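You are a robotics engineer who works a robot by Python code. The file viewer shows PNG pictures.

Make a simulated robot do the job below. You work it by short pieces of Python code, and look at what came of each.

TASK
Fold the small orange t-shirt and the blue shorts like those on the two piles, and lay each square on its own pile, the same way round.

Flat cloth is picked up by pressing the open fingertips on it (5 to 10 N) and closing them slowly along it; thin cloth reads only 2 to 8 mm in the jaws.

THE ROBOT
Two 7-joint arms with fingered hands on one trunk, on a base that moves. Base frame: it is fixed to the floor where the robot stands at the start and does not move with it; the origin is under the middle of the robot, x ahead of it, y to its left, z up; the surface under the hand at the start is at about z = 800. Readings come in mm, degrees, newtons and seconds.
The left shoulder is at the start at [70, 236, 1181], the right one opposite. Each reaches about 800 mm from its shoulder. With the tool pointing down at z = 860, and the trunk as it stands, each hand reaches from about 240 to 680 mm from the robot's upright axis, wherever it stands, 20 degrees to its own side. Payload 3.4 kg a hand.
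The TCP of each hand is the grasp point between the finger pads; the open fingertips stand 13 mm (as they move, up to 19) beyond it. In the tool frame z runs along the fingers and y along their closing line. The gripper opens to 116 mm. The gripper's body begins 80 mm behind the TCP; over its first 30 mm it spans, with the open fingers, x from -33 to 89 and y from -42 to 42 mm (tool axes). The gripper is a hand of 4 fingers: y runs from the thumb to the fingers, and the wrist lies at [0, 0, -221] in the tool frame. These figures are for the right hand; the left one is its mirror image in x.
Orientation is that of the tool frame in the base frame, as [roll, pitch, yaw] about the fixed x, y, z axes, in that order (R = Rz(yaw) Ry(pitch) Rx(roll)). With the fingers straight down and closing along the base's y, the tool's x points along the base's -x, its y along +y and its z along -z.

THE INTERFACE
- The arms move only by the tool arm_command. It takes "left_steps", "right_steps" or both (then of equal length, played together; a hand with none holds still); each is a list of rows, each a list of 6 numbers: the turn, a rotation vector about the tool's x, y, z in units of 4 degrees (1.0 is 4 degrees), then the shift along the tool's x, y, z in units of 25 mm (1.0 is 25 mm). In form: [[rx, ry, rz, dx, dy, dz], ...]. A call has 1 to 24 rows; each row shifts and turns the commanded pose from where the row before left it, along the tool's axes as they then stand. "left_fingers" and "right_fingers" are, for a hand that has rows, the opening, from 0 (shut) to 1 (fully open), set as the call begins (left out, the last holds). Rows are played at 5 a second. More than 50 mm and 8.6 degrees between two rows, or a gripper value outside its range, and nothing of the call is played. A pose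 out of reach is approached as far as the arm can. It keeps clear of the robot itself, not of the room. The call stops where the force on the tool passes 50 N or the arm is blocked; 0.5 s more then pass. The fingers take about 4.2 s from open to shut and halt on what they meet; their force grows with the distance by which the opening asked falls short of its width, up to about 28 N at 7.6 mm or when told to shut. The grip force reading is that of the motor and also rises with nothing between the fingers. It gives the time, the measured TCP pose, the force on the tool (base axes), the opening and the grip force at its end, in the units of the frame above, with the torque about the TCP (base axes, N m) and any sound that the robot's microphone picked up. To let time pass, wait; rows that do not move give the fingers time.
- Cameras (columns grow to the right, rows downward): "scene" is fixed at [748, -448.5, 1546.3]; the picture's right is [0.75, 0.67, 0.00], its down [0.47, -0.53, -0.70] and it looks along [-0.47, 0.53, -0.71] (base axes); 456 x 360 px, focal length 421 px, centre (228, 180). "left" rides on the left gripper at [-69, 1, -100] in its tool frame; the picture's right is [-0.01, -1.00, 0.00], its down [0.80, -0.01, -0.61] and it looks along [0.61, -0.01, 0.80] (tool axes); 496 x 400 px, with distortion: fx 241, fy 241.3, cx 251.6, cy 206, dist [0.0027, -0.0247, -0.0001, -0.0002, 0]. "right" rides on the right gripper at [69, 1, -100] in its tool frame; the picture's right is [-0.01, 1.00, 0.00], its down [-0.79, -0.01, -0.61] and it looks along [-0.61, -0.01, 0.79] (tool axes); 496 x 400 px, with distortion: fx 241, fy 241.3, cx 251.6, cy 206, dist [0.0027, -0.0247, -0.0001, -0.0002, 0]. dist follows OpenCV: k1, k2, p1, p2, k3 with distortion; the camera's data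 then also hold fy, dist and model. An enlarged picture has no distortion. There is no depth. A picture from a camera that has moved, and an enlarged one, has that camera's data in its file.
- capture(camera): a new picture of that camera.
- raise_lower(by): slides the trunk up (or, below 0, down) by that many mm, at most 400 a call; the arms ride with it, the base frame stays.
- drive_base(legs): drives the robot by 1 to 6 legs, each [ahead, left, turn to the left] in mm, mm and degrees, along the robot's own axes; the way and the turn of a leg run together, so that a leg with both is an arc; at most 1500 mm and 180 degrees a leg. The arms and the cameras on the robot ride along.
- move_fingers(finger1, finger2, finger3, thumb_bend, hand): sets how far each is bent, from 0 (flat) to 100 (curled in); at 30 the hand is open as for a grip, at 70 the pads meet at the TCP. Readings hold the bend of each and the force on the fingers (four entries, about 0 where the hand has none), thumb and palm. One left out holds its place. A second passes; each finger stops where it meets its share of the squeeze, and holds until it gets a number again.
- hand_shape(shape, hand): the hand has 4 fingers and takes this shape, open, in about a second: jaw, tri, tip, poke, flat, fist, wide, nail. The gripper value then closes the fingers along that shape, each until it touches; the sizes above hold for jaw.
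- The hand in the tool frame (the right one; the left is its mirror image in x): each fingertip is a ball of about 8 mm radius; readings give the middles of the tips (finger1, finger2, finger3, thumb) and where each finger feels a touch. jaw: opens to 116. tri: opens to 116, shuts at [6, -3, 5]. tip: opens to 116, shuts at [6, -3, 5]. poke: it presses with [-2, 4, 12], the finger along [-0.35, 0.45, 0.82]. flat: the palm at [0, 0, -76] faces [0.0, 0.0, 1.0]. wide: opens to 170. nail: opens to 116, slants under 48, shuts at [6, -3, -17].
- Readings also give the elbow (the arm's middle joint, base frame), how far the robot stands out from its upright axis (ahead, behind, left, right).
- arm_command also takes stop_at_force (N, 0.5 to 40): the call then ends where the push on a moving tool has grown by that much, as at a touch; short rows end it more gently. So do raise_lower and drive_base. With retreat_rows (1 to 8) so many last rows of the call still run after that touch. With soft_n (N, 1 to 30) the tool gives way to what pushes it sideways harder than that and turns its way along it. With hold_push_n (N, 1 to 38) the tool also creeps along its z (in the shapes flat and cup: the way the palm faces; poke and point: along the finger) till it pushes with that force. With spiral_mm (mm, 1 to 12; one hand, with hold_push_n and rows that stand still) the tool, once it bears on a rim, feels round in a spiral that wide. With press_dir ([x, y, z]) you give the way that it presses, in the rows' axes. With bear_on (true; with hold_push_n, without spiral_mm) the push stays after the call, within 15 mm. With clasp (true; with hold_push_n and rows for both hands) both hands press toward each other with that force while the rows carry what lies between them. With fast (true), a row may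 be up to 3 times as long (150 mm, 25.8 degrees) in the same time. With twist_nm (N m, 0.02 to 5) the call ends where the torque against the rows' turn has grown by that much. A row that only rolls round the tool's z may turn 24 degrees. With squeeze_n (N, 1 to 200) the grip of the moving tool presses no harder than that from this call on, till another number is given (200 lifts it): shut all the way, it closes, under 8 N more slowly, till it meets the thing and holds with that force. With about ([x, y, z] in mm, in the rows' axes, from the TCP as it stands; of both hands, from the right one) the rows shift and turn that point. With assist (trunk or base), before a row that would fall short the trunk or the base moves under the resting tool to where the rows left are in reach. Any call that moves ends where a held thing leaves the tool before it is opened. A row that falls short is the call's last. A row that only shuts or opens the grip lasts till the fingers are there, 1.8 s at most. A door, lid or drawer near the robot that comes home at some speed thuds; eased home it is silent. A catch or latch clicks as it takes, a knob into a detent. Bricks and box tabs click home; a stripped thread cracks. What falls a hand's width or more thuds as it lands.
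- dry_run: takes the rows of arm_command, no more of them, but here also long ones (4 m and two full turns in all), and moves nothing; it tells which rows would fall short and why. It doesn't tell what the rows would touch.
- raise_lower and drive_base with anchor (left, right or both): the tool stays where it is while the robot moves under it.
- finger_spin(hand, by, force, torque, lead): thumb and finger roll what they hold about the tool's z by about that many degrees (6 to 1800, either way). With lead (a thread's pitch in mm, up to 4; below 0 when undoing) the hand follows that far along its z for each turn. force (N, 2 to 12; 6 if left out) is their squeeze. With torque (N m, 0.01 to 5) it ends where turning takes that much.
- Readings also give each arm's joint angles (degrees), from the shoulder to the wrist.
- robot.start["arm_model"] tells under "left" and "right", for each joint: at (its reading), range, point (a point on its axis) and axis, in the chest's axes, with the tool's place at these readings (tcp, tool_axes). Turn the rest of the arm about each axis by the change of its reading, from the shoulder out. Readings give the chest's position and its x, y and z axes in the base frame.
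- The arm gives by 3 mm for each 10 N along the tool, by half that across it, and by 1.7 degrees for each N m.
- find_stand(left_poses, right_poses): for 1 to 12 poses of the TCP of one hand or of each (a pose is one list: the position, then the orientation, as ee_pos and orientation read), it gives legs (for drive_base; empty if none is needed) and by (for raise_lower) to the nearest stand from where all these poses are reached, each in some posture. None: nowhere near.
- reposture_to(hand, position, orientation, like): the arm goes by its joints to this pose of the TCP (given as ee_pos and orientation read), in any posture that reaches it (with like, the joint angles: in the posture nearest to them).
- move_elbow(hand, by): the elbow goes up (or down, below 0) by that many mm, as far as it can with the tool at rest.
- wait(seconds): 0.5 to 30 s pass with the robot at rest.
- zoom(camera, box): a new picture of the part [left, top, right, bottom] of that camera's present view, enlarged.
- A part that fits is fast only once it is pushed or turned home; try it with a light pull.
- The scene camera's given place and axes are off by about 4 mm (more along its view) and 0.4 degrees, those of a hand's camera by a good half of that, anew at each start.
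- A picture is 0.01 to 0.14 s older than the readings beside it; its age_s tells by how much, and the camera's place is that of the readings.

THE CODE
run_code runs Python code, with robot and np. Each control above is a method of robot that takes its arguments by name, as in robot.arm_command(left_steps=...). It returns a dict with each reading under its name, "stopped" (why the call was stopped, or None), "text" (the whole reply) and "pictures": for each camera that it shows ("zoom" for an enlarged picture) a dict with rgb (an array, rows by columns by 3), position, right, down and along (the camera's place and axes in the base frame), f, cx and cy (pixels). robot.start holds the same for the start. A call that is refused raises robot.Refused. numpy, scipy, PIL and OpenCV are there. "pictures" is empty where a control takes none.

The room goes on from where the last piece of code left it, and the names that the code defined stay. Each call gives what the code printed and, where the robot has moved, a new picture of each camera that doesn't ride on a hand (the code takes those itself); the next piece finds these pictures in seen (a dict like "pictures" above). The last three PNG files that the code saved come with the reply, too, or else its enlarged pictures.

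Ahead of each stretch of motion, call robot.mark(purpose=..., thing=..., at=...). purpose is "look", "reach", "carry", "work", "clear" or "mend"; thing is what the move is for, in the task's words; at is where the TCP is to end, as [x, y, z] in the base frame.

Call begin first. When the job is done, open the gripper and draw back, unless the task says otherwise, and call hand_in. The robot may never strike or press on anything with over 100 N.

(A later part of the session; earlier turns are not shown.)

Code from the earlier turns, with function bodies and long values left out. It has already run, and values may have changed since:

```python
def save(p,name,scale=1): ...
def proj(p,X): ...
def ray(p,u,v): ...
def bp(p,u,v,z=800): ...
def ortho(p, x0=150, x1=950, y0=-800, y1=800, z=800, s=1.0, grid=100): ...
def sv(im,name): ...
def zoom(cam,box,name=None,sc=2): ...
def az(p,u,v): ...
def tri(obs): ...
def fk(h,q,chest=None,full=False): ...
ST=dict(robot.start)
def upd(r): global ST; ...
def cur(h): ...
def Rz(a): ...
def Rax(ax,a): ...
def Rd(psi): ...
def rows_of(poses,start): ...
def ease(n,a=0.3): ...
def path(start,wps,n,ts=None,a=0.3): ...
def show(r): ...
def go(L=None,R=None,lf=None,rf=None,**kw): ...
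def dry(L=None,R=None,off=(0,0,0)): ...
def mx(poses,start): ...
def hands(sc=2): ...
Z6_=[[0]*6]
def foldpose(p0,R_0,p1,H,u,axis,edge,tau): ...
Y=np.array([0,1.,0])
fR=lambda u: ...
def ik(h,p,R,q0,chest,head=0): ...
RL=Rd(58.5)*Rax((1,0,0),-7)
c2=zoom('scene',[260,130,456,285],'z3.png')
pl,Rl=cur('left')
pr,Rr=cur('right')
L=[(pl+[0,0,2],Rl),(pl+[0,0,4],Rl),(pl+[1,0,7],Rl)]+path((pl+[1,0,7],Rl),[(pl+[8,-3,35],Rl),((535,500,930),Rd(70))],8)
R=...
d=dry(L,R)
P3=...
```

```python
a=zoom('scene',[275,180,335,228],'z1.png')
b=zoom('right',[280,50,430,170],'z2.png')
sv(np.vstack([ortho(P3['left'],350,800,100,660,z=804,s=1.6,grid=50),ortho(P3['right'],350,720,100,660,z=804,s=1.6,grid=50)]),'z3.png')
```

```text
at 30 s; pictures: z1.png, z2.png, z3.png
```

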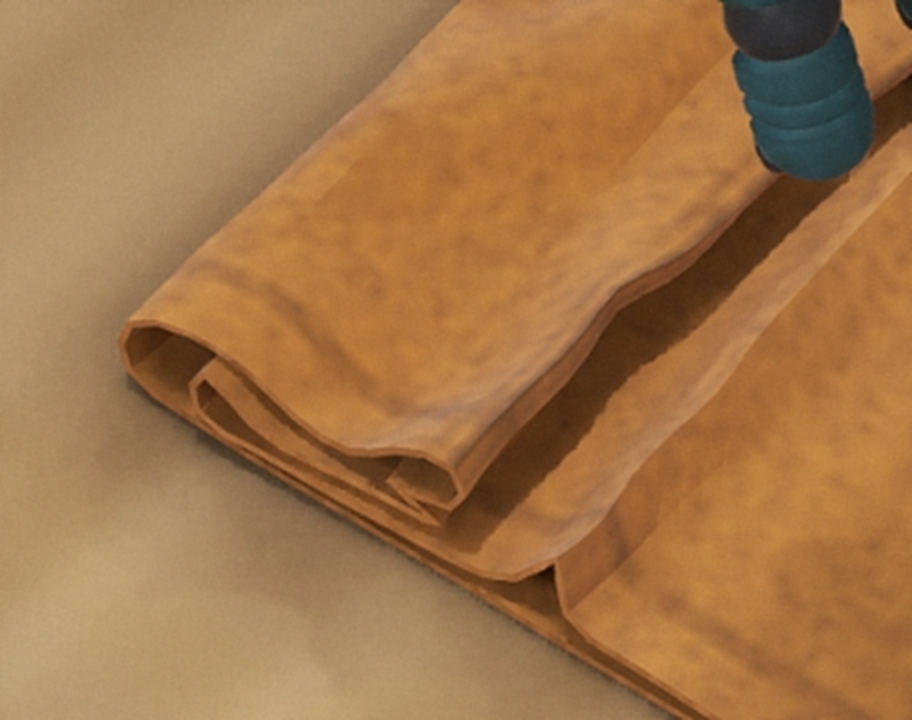

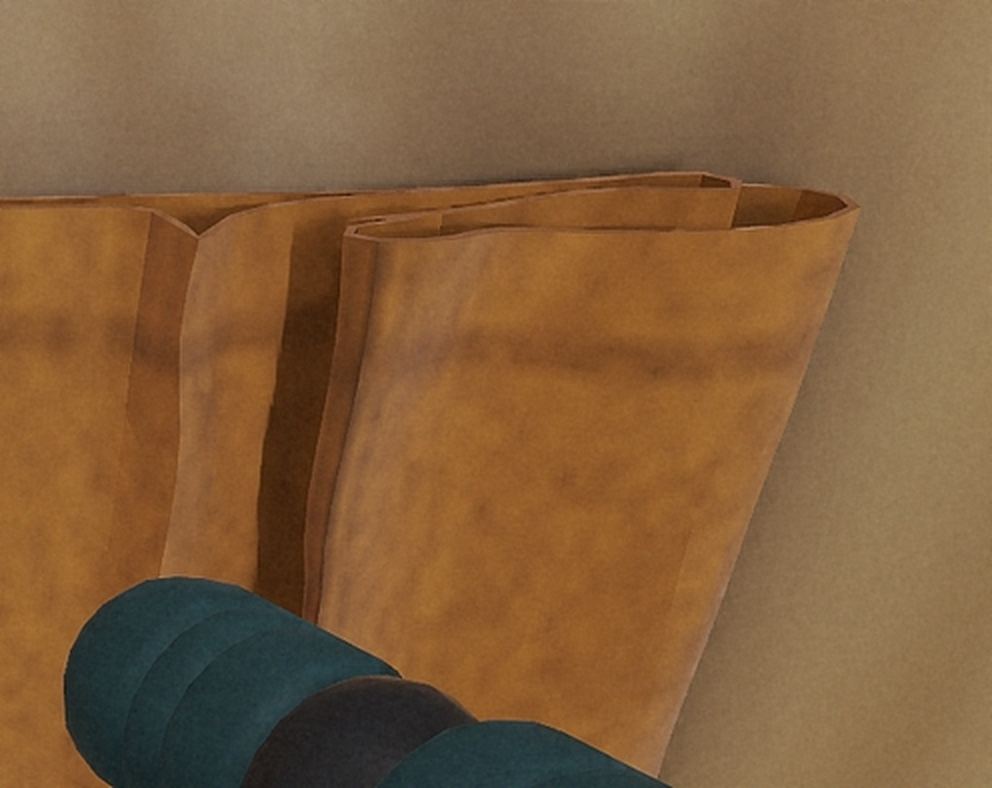

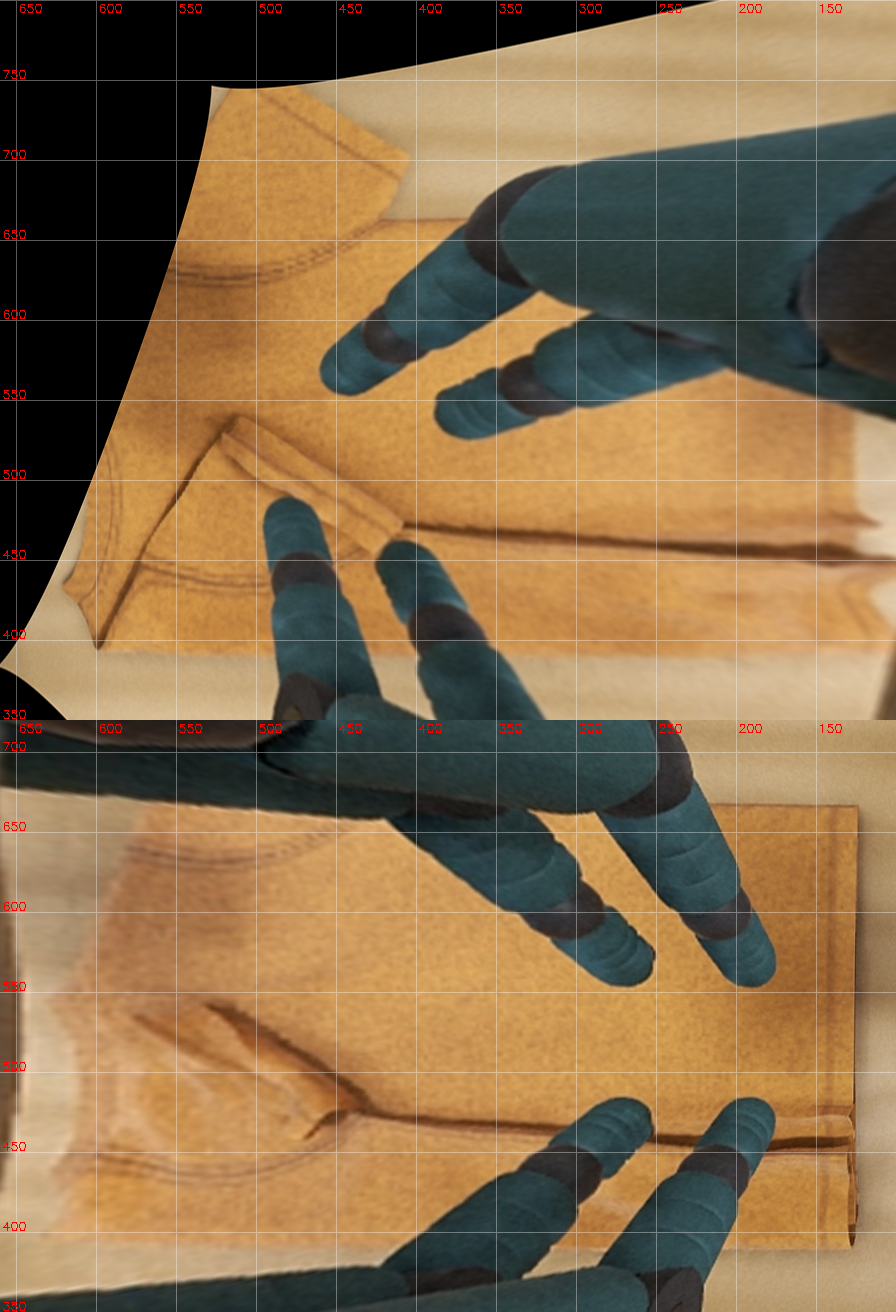

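```python
a=zoom('scene',[365,110,430,162],'z1.png')
b=zoom('left',[170,80,300,225],'z2.png')
c=zoom('right',[225,275,315,350],'z3.png')
```

```text
at 30 s; pictures: z1.png, z2.png, z3.png
```

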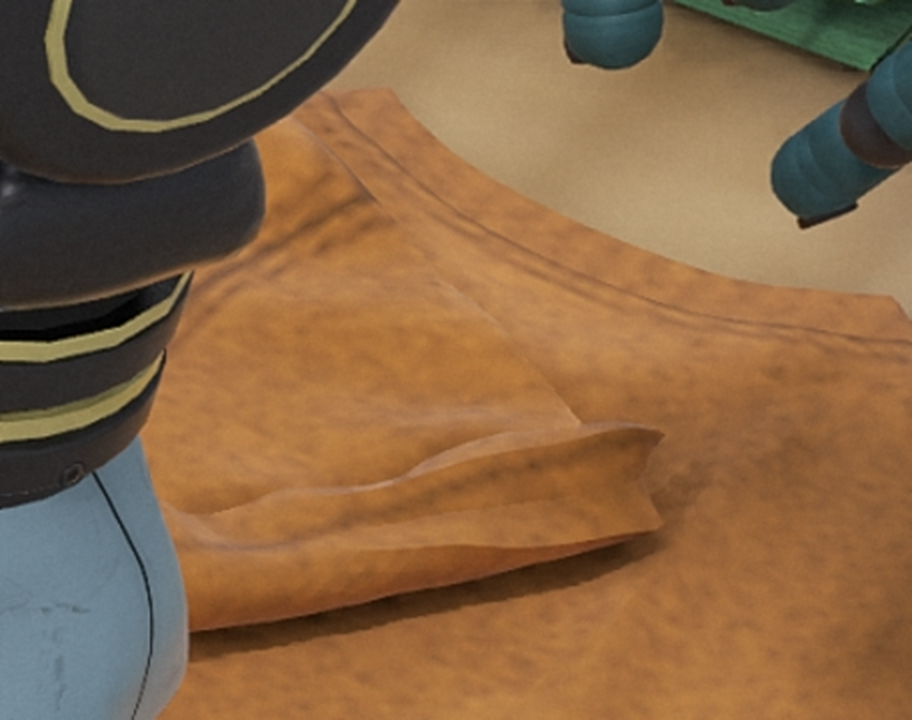

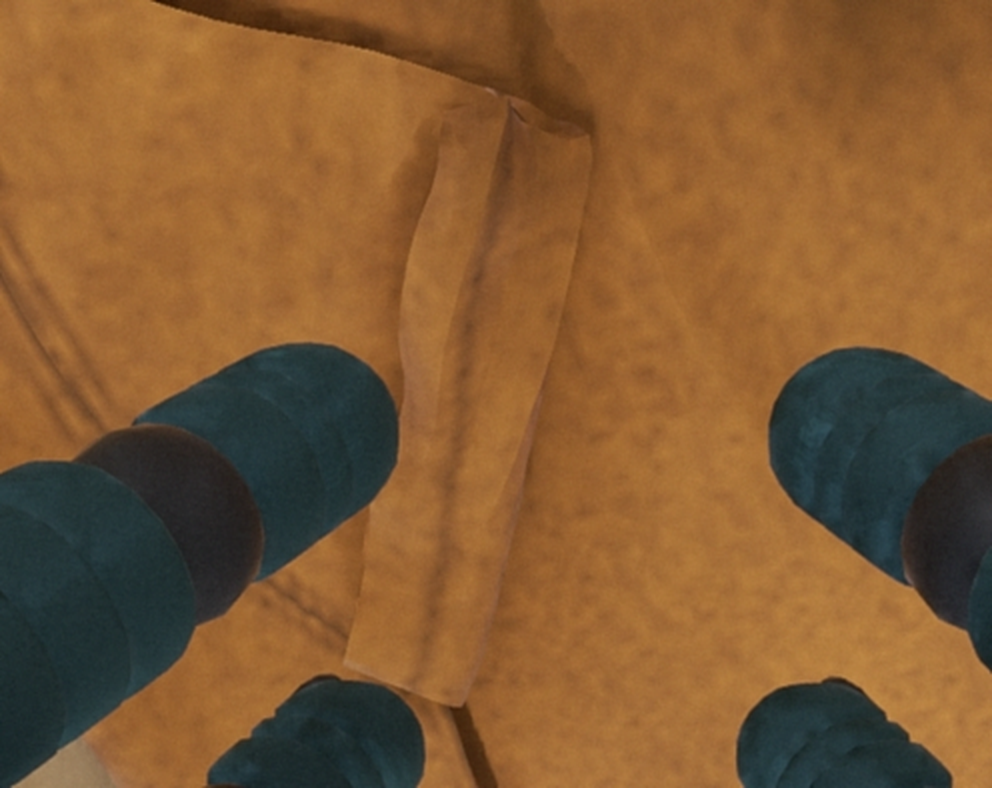

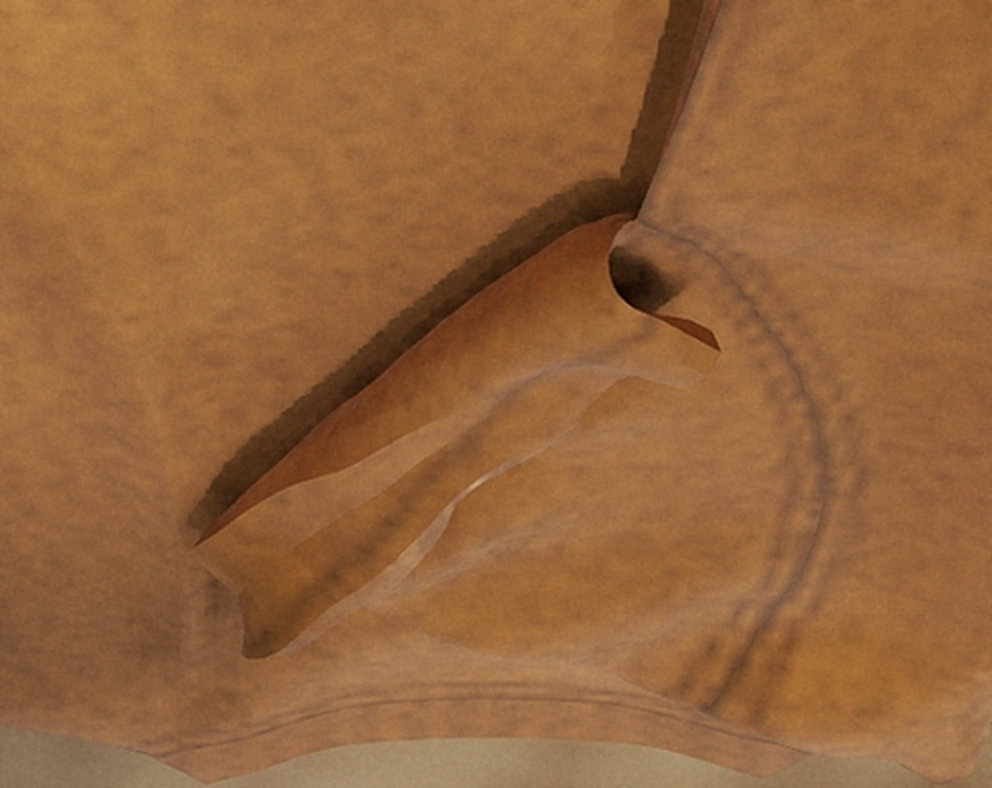

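```python
print('tail top',tri([(b,440/2,120/2),(c,250/2,655/2)]))
print('tail bot',tri([(b,345/2,663/2),(c,718/2,350/2)]))
print('armpit',tri([(b,462/2,707/2),(c,637/2,218/2)]))
print('fold top',tri([(b,590/2,135/2),(c,196/2,545/2)]))
print('tail top s',tri([(b,440/2,120/2),(a,662/2,435/2)]),'fold top s',tri([(b,590/2,135/2),(a,660/2,528/2)]))
```

```text
tail top (array([527.6, 525.3, 827.6]), [array([18.6, -5.7]), array([16.7,  3.4])])
tail bot (array([462.9, 438.5, 822.7]), [array([-0.1,  0.1]), array([-0.2, -0.1])])
armpit (array([476.5, 415.4, 815.5]), [array([-2.2,  1. ]), array([-3.4, -1.1])])
fold top (array([541.4, 513. , 814.3]), [array([ 2.1, -0.6]), array([2. , 0.1])])
tail top s (array([530.2, 525.5, 821.9]), [array([ 27.8, -14.6]), array([-21.6, -13. ])]) fold top s (array([544.3, 512.7, 810.3]), [array([11. , -6.2]), array([-9.8, -4.8])])
at 30 s; pictures: none, as the robot has not moved
```

```python
robot.mark(purpose='reach',thing='orange t-shirt: far side',at=[728,485,814])
r=show(robot.drive_base(legs=[[68,88,0.8]]))
def eul(R): return [float(v) for v in R.as_euler('xyz',degrees=True)]
ch=ST['chest position']
qn=np.array([128.3,42.2,-126.3,100,-64.4,78,26.5])
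for p,psi in[((505,478,900),55),((555,439,826),55),((728,485,814),58.5)]:
    print(ik('left',p,Rd(psi),qn,ch),ik('left',p,Rd(psi),np.array(ST['left_joint angles']),ch))
```

```text
t 32.0 stopped None base [124.2, 385.6, 0.3] chest [125.5, 386.2, 1081.1]
  left [602.8, 594.0, 928.4] [179.8, 0.2, -109.4] F [0.5, -0.1, -0.4] w 33.5 gf 0.2 q [-51.8, 137.9, 53.7, 100.0, -64.3, 78.1, 26.5]
  right [593.6, 253.2, 919.5] [179.9, -0.1, -89.2] F [0.4, 0.2, -0.1] w 32.3 gf 0.0 q [113.6, 37.3, -108.0, 100.1, -72.3, 83.8, 58.4]
(array([ 127.2,   32.3, -120.6,  118.5,  -65.3,   69.1,   38. ]), np.float64(0.0), np.float64(0.0)) (array([-56.4, 146. ,  63. , 118.5, -67.9,  72. ,  39.3]), np.float64(0.0), np.float64(0.0))
(array([ 114.3,   19.8, -123. ,  102.5,  -70.5,   62.9,   36.3]), np.float64(0.0), np.float64(0.0)) (array([-65. , 146. ,  58.4, 114.4, -77.9,  58.5,  37.4]), np.float64(30.3), np.float64(8.3))
(array([  97.7,    6.4, -121.5,   45.9,  -62.2,   74.4,    1.9]), np.float64(0.0), np.float64(0.0)) (array([-65. , 146. ,  50.3,  92.4, -70.5,  48.8,  16. ]), np.float64(69.4), np.float64(17.1))
at 32 s; pictures: scene
```

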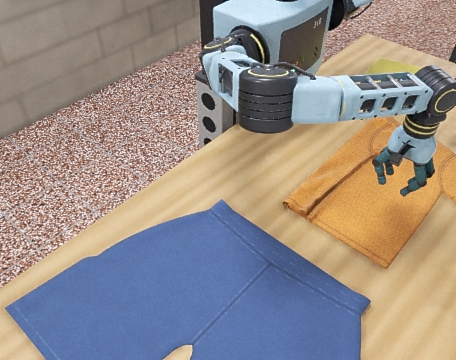

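```python
qa=np.array(ST['left_joint angles']);qb,_,_=ik('left',(520,500,930),Rd(56),qn,ch);print(qb)
for s in np.linspace(0,1,11):
    P,T,pts=fk('left',qa+(qb-qa)*s,ch,True);print(round(s,1),P,T[:,2]*100,pts[3])
```

```text
[ 130.2   36.3 -120.2  116.   -62.4   73.9   33.1]
0.0 [601.9 589.9 931.7] [   0.4    0.7 -100. ] [ 374.9  786.4 1204.1]
0.1 [601.5 695.9 966.1] [  8.4   2.6 -99.6] [ 312.   826.1 1220.1]
0.2 [578.8 765.8 975.7] [ 13.9  -4.7 -98.9] [ 254.7  858.3 1205. ]
0.3 [558.4 788.7 960.4] [ 18.3 -19.2 -96.4] [ 217.4  881.  1166. ]
0.4 [554.1 763.8 937. ] [ 20.2 -36.8 -90.8] [ 209.1  892.7 1117. ]
0.5 [561.5 701.4 924. ] [ 17.  -52.7 -83.3] [ 230.3  892.8 1074.4]
0.6 [565.6 619.7 927.3] [  8.2 -62.1 -77.9] [ 273.2  881.9 1052.6]
0.7 [555.  541.  937.9] [ -2.9 -61.7 -78.6] [ 323.9  861.3 1059.7]
0.8 [533.4 486.3 941.6] [-10.6 -50.1 -85.9] [ 366.9  833.  1096.1]
0.9 [516.8 470.8 934.5] [ -9.7 -28.4 -95.4] [ 388.8  799.2 1154.6]
1.0 [520. 500. 930.] [  -0.    0. -100.] [ 381.7  762.1 1223. ]
at 32 s; pictures: none, as the robot has not moved
```

```python
robot.mark(purpose='mend',thing='orange t-shirt: turned-back cuff',at=[505,475,826])
try:
    r=show(robot.reposture_to(hand='left',position=[520,500,930],orientation=eul(Rd(56)),like=[float(v) for v in qb]))
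except robot.Refused as e: print('refused',e)
```

```text
t 36.6 stopped None base [124.2, 385.7, 0.3] chest [124.5, 385.1, 1080.7]
  left [520.3, 499.3, 929.7] [180.0, -0.1, -124.0] F [-0.3, 0.0, -0.1] w 33.5 gf 0.0 q [128.4, 36.7, -117.7, 115.8, -63.6, 75.4, 33.9]
  right [592.9, 252.0, 920.0] [179.9, 0.0, -89.2] F [0.7, 0.1, 0.0] w 32.3 gf 0.0 q [113.5, 37.3, -107.8, 100.1, -72.3, 83.9, 58.4]
at 37 s; pictures: scene
```

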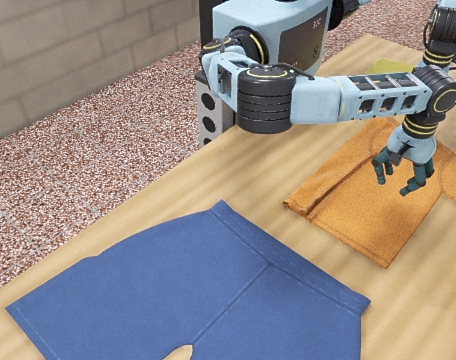

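```python
n1=np.array([0.81,-0.58,0]);s0=np.array([503,475,824.5])
L=path(cur('left'),[(s0+[0,3,25],Rd(55)),(s0,Rd(55))],6)
L+=[(s0+n1*d-[0,0,min(d,30)/30*1.5],Rd(55)) for d in (5,13,22,31,40,49,58)]
L+=path(L[-1],[(s0+n1*80+[0,0,18],Rd(55)),((660,455,868),Rd(57)),((727,485,850),Rd(58.5))],10,a=0.2)
R=path(cur('right'),[((645,159,850),Rd(90))],len(L))
print(mx(L,cur('left')))
d=dry(L,R)
if 'every row' in d['text']:
    r=go(L,R,lf=32/116,rf=32/116)
    P3=hands();c=zoom('scene',[270,90,456,280],'z3.png')
```

```text
(np.float64(0.5), np.float64(25.4))
every row is in reach
t 42.6 stopped None base [124.2, 385.7, 0.3] chest [125.3, 384.3, 1080.4]
  left [727.3, 485.4, 850.7] [180.0, 0.2, -121.4] F [-0.4, -0.5, -0.1] w 33.5 gf 0.0 q [100.6, 8.3, -116.1, 48.4, -65.8, 79.2, 3.8]
  right [644.7, 159.6, 849.2] [179.9, 0.1, -89.7] F [-0.1, 1.2, 0.4] w 32.3 gf 0.0 q [105.2, 44.3, -112.1, 90.0, -79.0, 78.7, 42.4]
   > left joints allow a turn about the tool's z of: [170.0, -170.0]
   > right joints allow a turn about the tool's z of: [130.0, -210.0]
at 43 s; pictures: scene, left.png, right.png, z3.png
```

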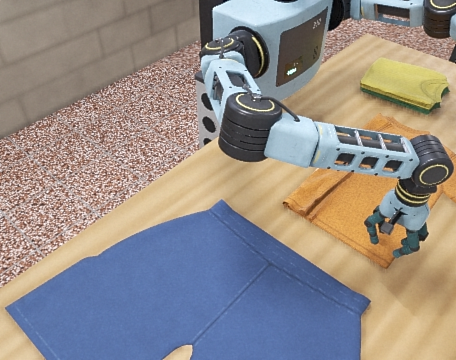

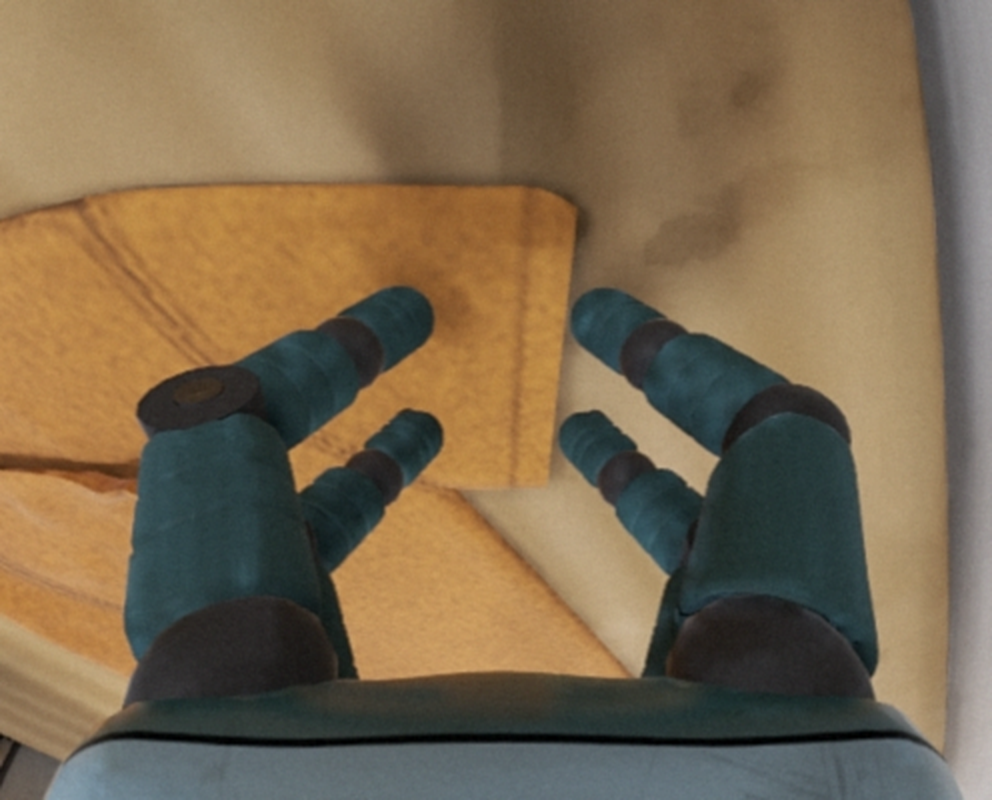

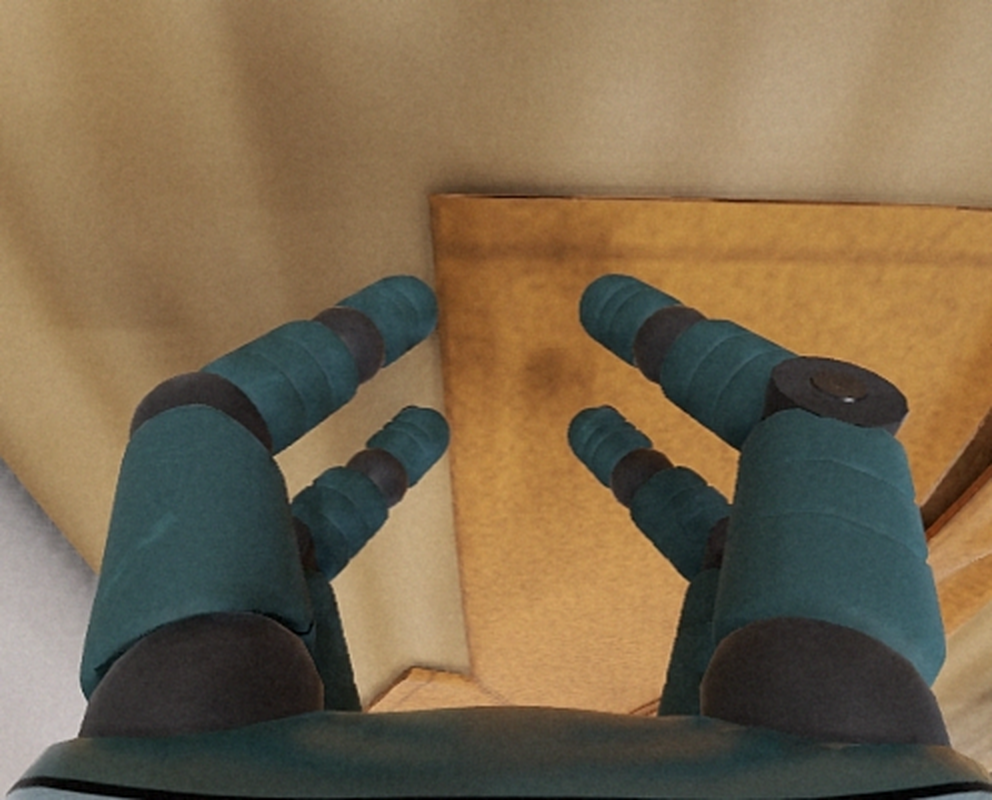

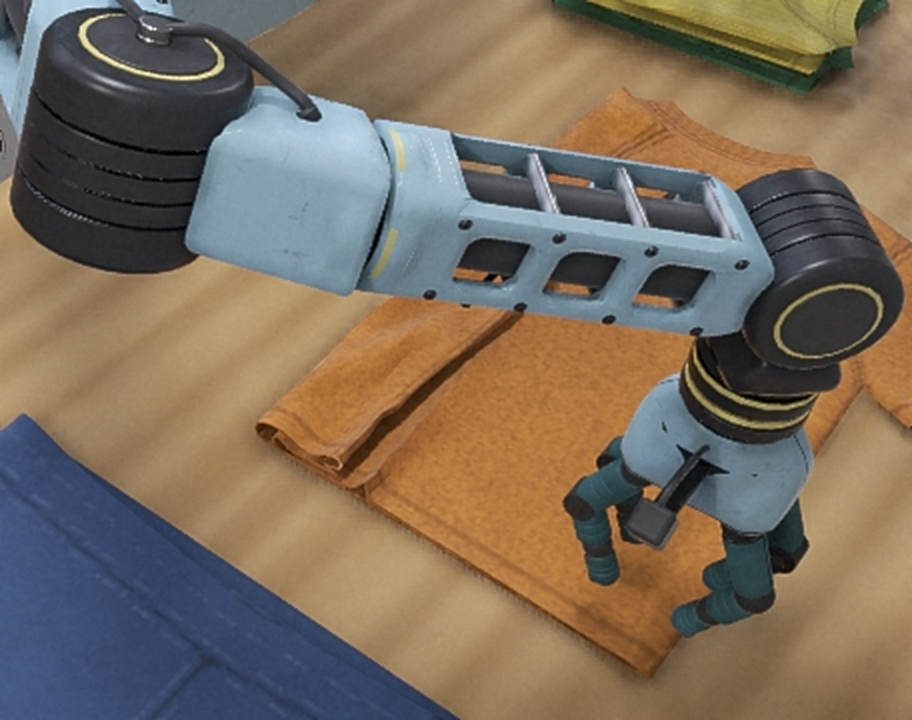

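```python
b=zoom('left',[0,170,150,330],'z2.png')
sv(np.hstack([ortho(P3['left'],380,800,380,620,z=803,s=2,grid=20),ortho(P3['right'],380,800,80,320,z=803,s=2,grid=20)]),'z1.png')
print(bp(P3['left'],578/2,208/2,803),bp(P3['left'],548/2,486/2,803),bp(P3['right'],430/2,195/2,803),bp(P3['right'],460/2,590/2,803))
```

```text
[762.6 501.2 803. ] [701.3 403.4 803. ] [665.2 124.5 803. ] [668.2 322.  803. ]
at 43 s; pictures: z2.png, z1.png
```

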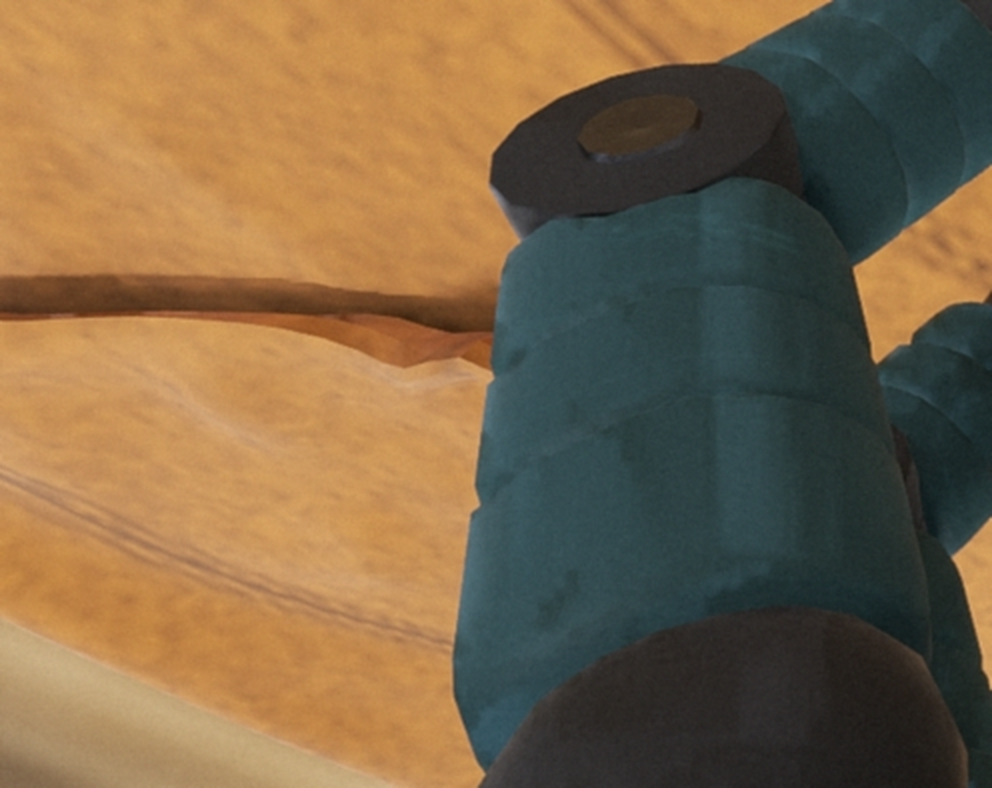

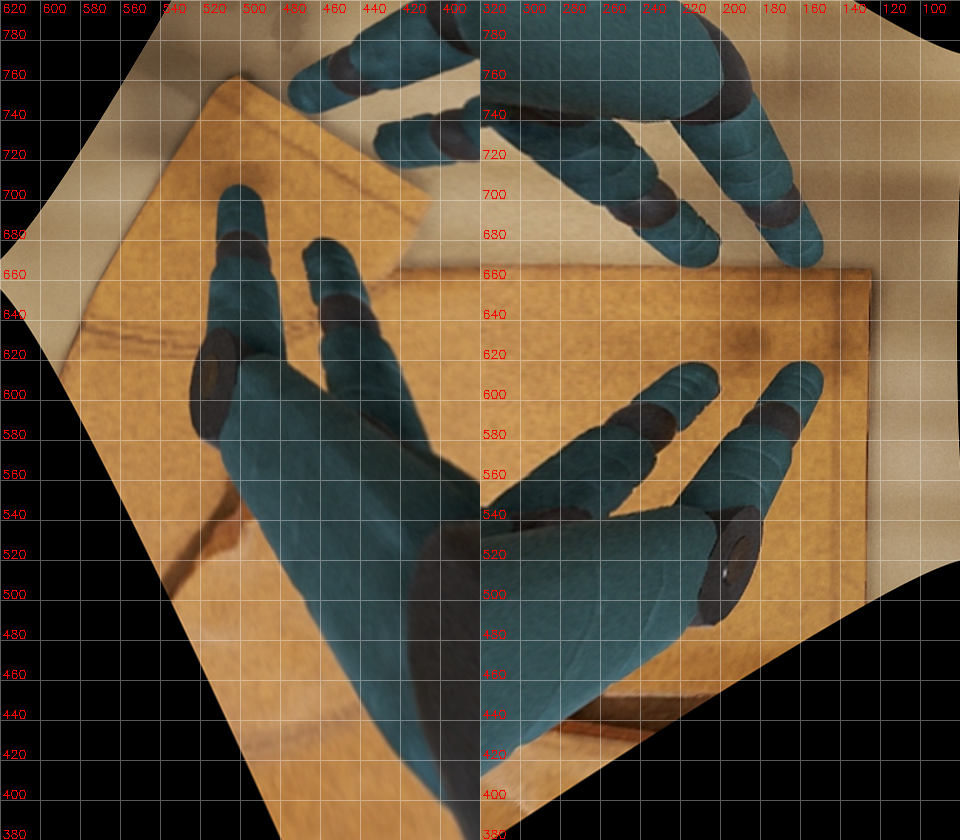

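```python
robot.mark(purpose='reach',thing='orange t-shirt: far side',at=[727,482,814])
L=path(cur('left'),[((727,482,818),Rd(58.5))],4);R=path(cur('right'),[((644.7,158,818),Rd(90))],4)
r=go(L,R)
r=show(robot.arm_command(left_steps=Z6_*3,right_steps=Z6_*3,hold_push_n=7))
if r['left_wrist_force'][2]>4 and r['right_wrist_force'][2]>4:
    robot.mark(purpose='work',thing='orange t-shirt: pinch far side',at=[715,489,815])
    rows=[[0,0,0,0,2.3/25,0]]*6+Z6_*2
    r=show(robot.arm_command(left_steps=rows,right_steps=rows,left_fingers=0,right_fingers=0,hold_push_n=7))
P3=hands()
```

```text
t 43.9 stopped None base [124.2, 385.7, 0.3] chest [125.4, 384.3, 1082.3]
  left [726.9, 481.8, 818.3] [179.9, 0.2, -121.3] F [-0.6, -0.1, 0.3] w 33.5 gf 0.0 q [97.0, 7.2, -116.9, 47.1, -67.0, 76.2, 3.9]
  right [644.9, 157.4, 818.2] [-179.9, -0.3, -90.2] F [1.1, -0.2, 0.0] w 32.3 gf 0.1 q [102.4, 43.8, -114.2, 89.7, -81.2, 74.7, 43.2]
   > left joints allow a turn about the tool's z of: [170.0, -170.0]
   > right joints allow a turn about the tool's z of: [130.0, -210.0]
t 45.0 stopped None base [124.2, 385.7, 0.3] chest [123.2, 384.4, 1082.7]
  left [726.4, 482.1, 814.3] [179.9, 0.3, -121.4] F [-0.7, 0.4, 7.8] w 32.9 gf 0.1 q [96.1, 6.6, -117.0, 45.8, -67.1, 76.0, 3.3]
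  right [644.6, 157.5, 814.8] [180.0, -0.3, -90.1] F [0.1, -0.8, 6.6] w 32.5 gf 0.1 q [101.6, 43.4, -114.1, 88.8, -81.2, 74.4, 42.8]
   > left joints allow a turn about the tool's z of: [170.0, -170.0]
   > right joints allow a turn about the tool's z of: [130.0, -210.0]
t 47.3 stopped None base [124.2, 385.7, 0.3] chest [123.1, 384.4, 1082.5]
  left [714.3, 489.2, 814.8] [179.9, -0.2, -121.4] F [0.3, -1.0, 7.4] w 0.0 gf 27.8 q [97.9, 10.8, -117.2, 53.5, -67.5, 74.6, 6.0]
  right [630.6, 158.2, 816.4] [-179.8, -0.2, -90.2] F [0.4, 0.2, 8.5] w 0.0 gf 28.2 q [102.6, 45.8, -114.4, 93.4, -82.2, 74.3, 45.2]
   > left joints allow a turn about the tool's z of: [180.0, -170.0]
   > right joints allow a turn about the tool's z of: [130.0, -210.0]
at 47 s; pictures: scene, left.png, right.png
```

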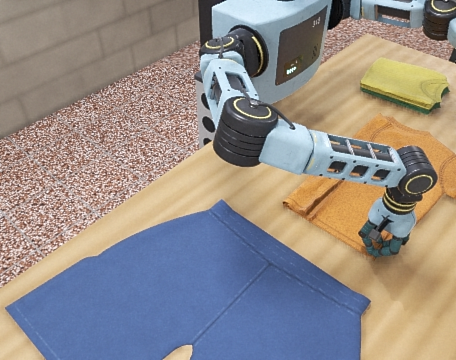

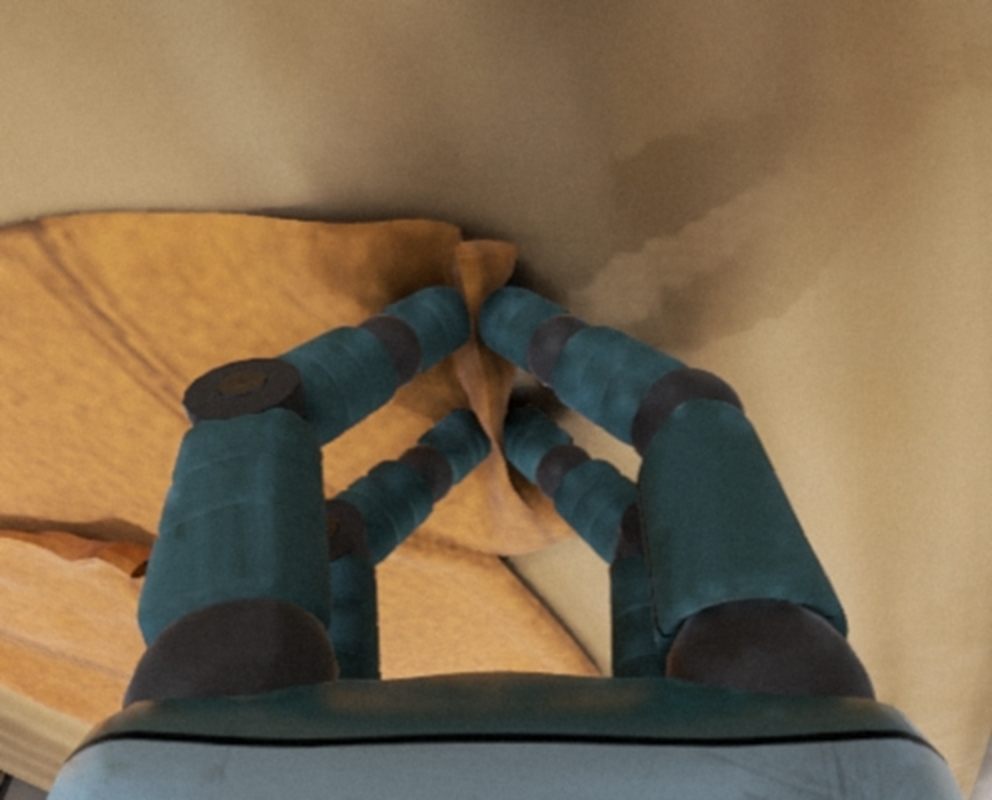

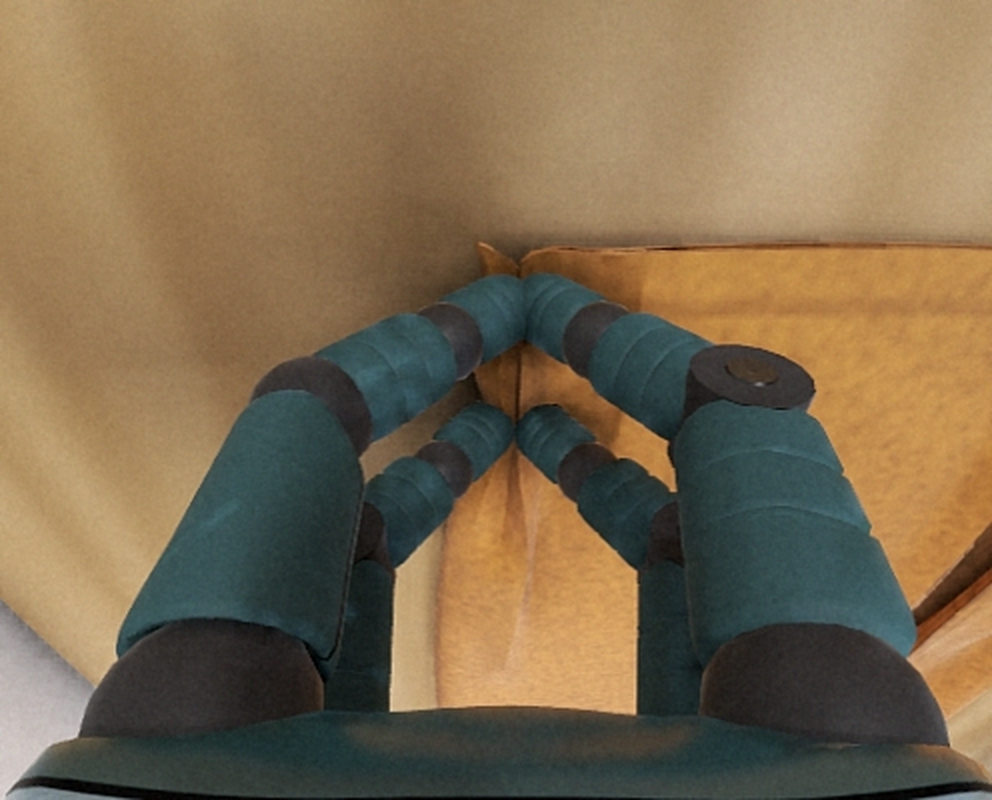

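```python
print(ST['left_fingertips'],ST['right_fingertips'])
pL0=cur('left')[0];pR0=cur('right')[0]
def arc(p0,p1,H,u): return p0+(np.array(p1,float)-p0)*u+np.array([0,0,H*np.sin(np.pi*u)])
fL=lambda u:(arc(pL0,(452,492,834),100,u),Rd(58.5+63*u)*Rax((1,0,0),20*u*u))
fR=lambda u:(arc(pR0,(524,158,828),38,u),Rd(90)*Rax((1,0,0),20*u))
print(fL(1)[1].apply([0,0,100]),fR(1)[1].apply([0,0,100]))
us=ease(20);d=dry([fL(u) for u in us],[fR(u) for u in us])
if 'every row' in d['text']:
    robot.mark(purpose='work',thing='orange t-shirt: fold far side in',at=[452,492,834])
    us=0.5*ease(11)
    r=go([fL(u) for u in us],[fR(u) for u in us])
    P3=hands();c=zoom('scene',[270,70,456,270],'z3.png')
```

```text
[[-18.7, 13.8, 3.5], [19.3, 8.5, 5.3], [18.2, -6.3, 6.2], [-18.1, -1.6, 3.5]] [[18.5, 8.3, 5.1], [-19.1, 8.5, 5.7], [-19.7, -5.9, 6.2], [19.6, -2.0, 4.9]]
[ 29.2  17.9 -94. ] [ 34.2  -0.  -94. ]
every row is in reach
t 50.1 stopped None base [124.2, 385.7, 0.3] chest [124.1, 384.4, 1081.4]
  left [583.3, 491.2, 920.5] [-174.8, 0.1, -90.3] F [0.2, -0.5, -0.4] w 0.0 gf 28.0 q [124.9, 31.1, -119.3, 105.2, -68.2, 72.0, 63.6]
  right [577.7, 158.1, 856.5] [-170.1, 0.1, -90.3] F [1.3, 1.2, -0.5] w 0.0 gf 28.0 q [110.5, 60.1, -114.1, 118.6, -92.6, 74.4, 58.3]
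   > left joints allow a turn about the tool's z of: [240.0, -120.0]
   > right joints allow a turn about the tool's z of: [110.0, -230.0]
at 52 s; pictures: scene, left.png, right.png, z3.png
```

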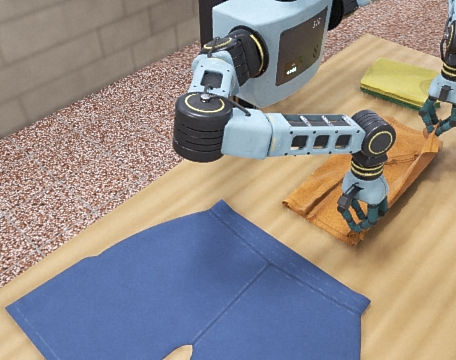

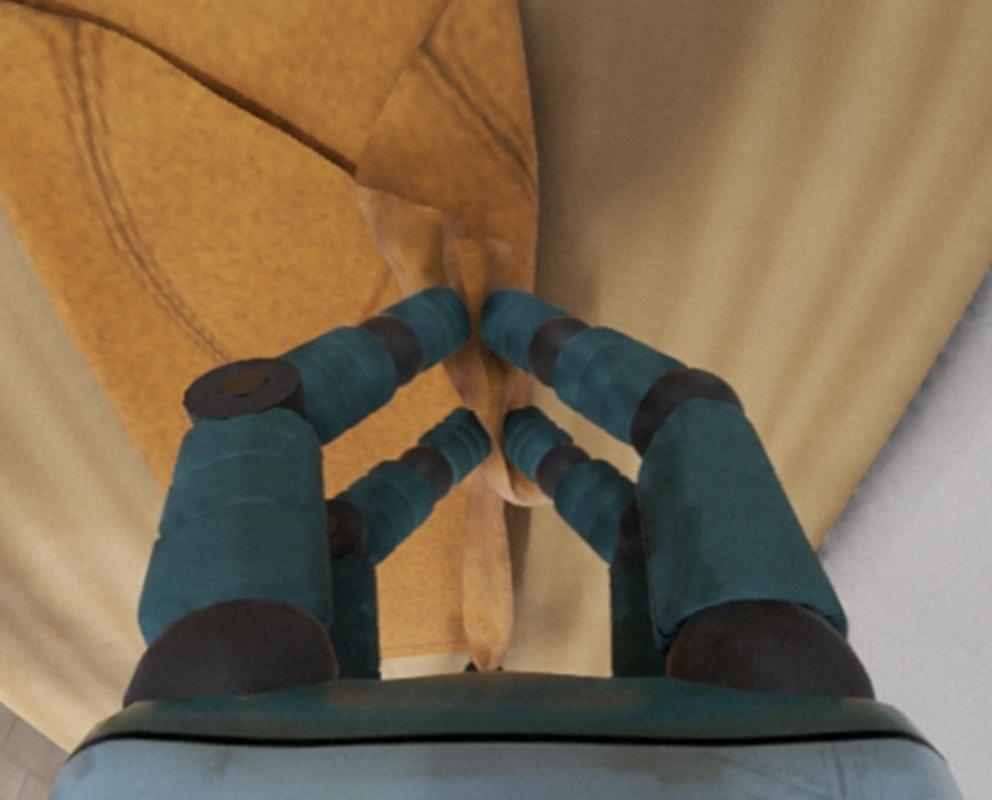

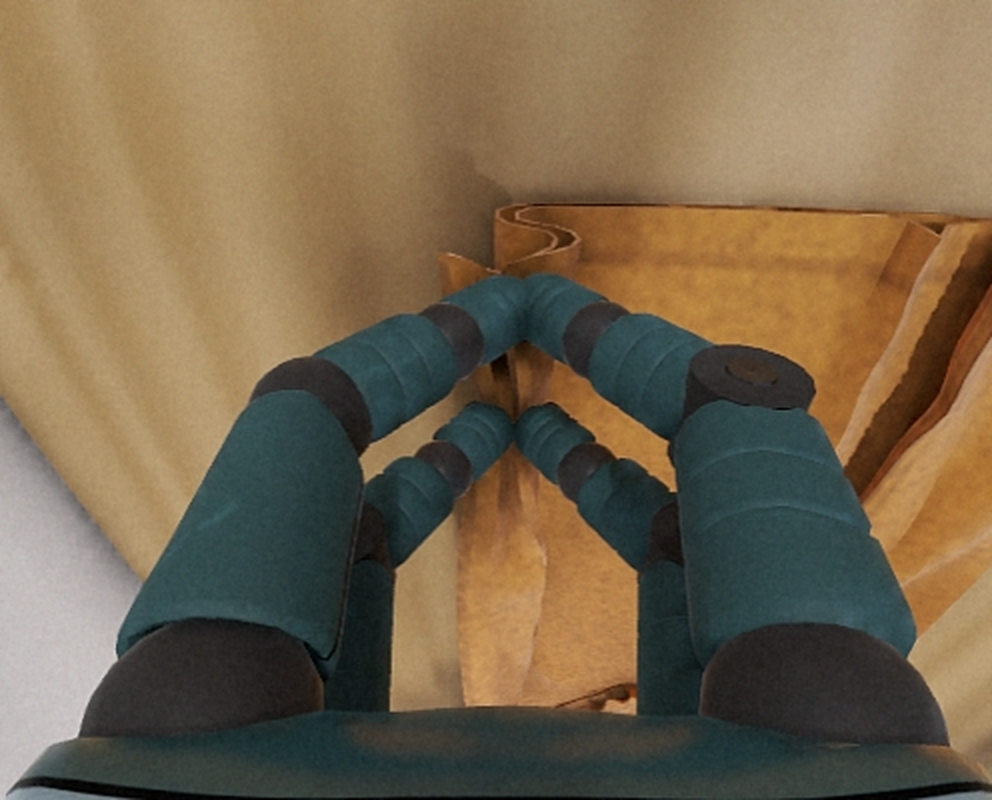

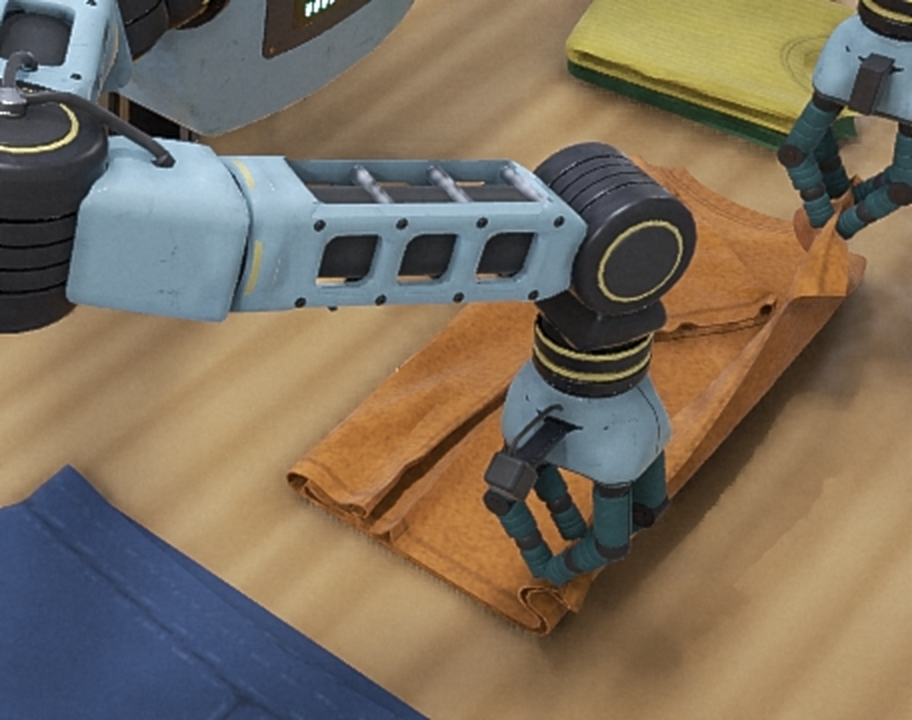

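```python
print('crease hem now',bp(P3['right'],495/2,215/2,806))
us=0.5+0.44*ease(9)
r=go([fL(u) for u in us],[fR(u) for u in us])
P3=hands();c=zoom('scene',[270,90,456,280],'z3.png')
sv(np.vstack([ortho(P3['left'],360,640,100,660,z=806,s=1.8,grid=50),ortho(P3['right'],360,640,100,660,z=806,s=1.8,grid=50)]),'z1.png')
save(P3['right'],'right.png',2)
```

```text
crease hem now [589. 130. 806.]
t 56.0 stopped None base [124.2, 385.7, 0.3] chest [123.7, 384.1, 1080.7]
  left [467.5, 491.3, 852.2] [-162.3, -0.1, -62.2] F [-0.6, -1.0, -0.7] w 0.0 gf 28.1 q [132.4, 22.7, -127.4, 136.4, -88.5, 62.4, 131.1]
  right [530.5, 157.3, 834.0] [-161.1, 0.0, -89.8] F [0.9, 1.5, 0.8] w 0.0 gf 27.9 q [108.8, 70.8, -117.7, 136.9, -111.2, 71.5, 69.7]
   > left joints allow a turn about the tool's z of: [300.0, -40.0]
   > right joints allow a turn about the tool's z of: [100.0, -240.0]
at 56 s; pictures: scene, z3.png, z1.png, right.png
```

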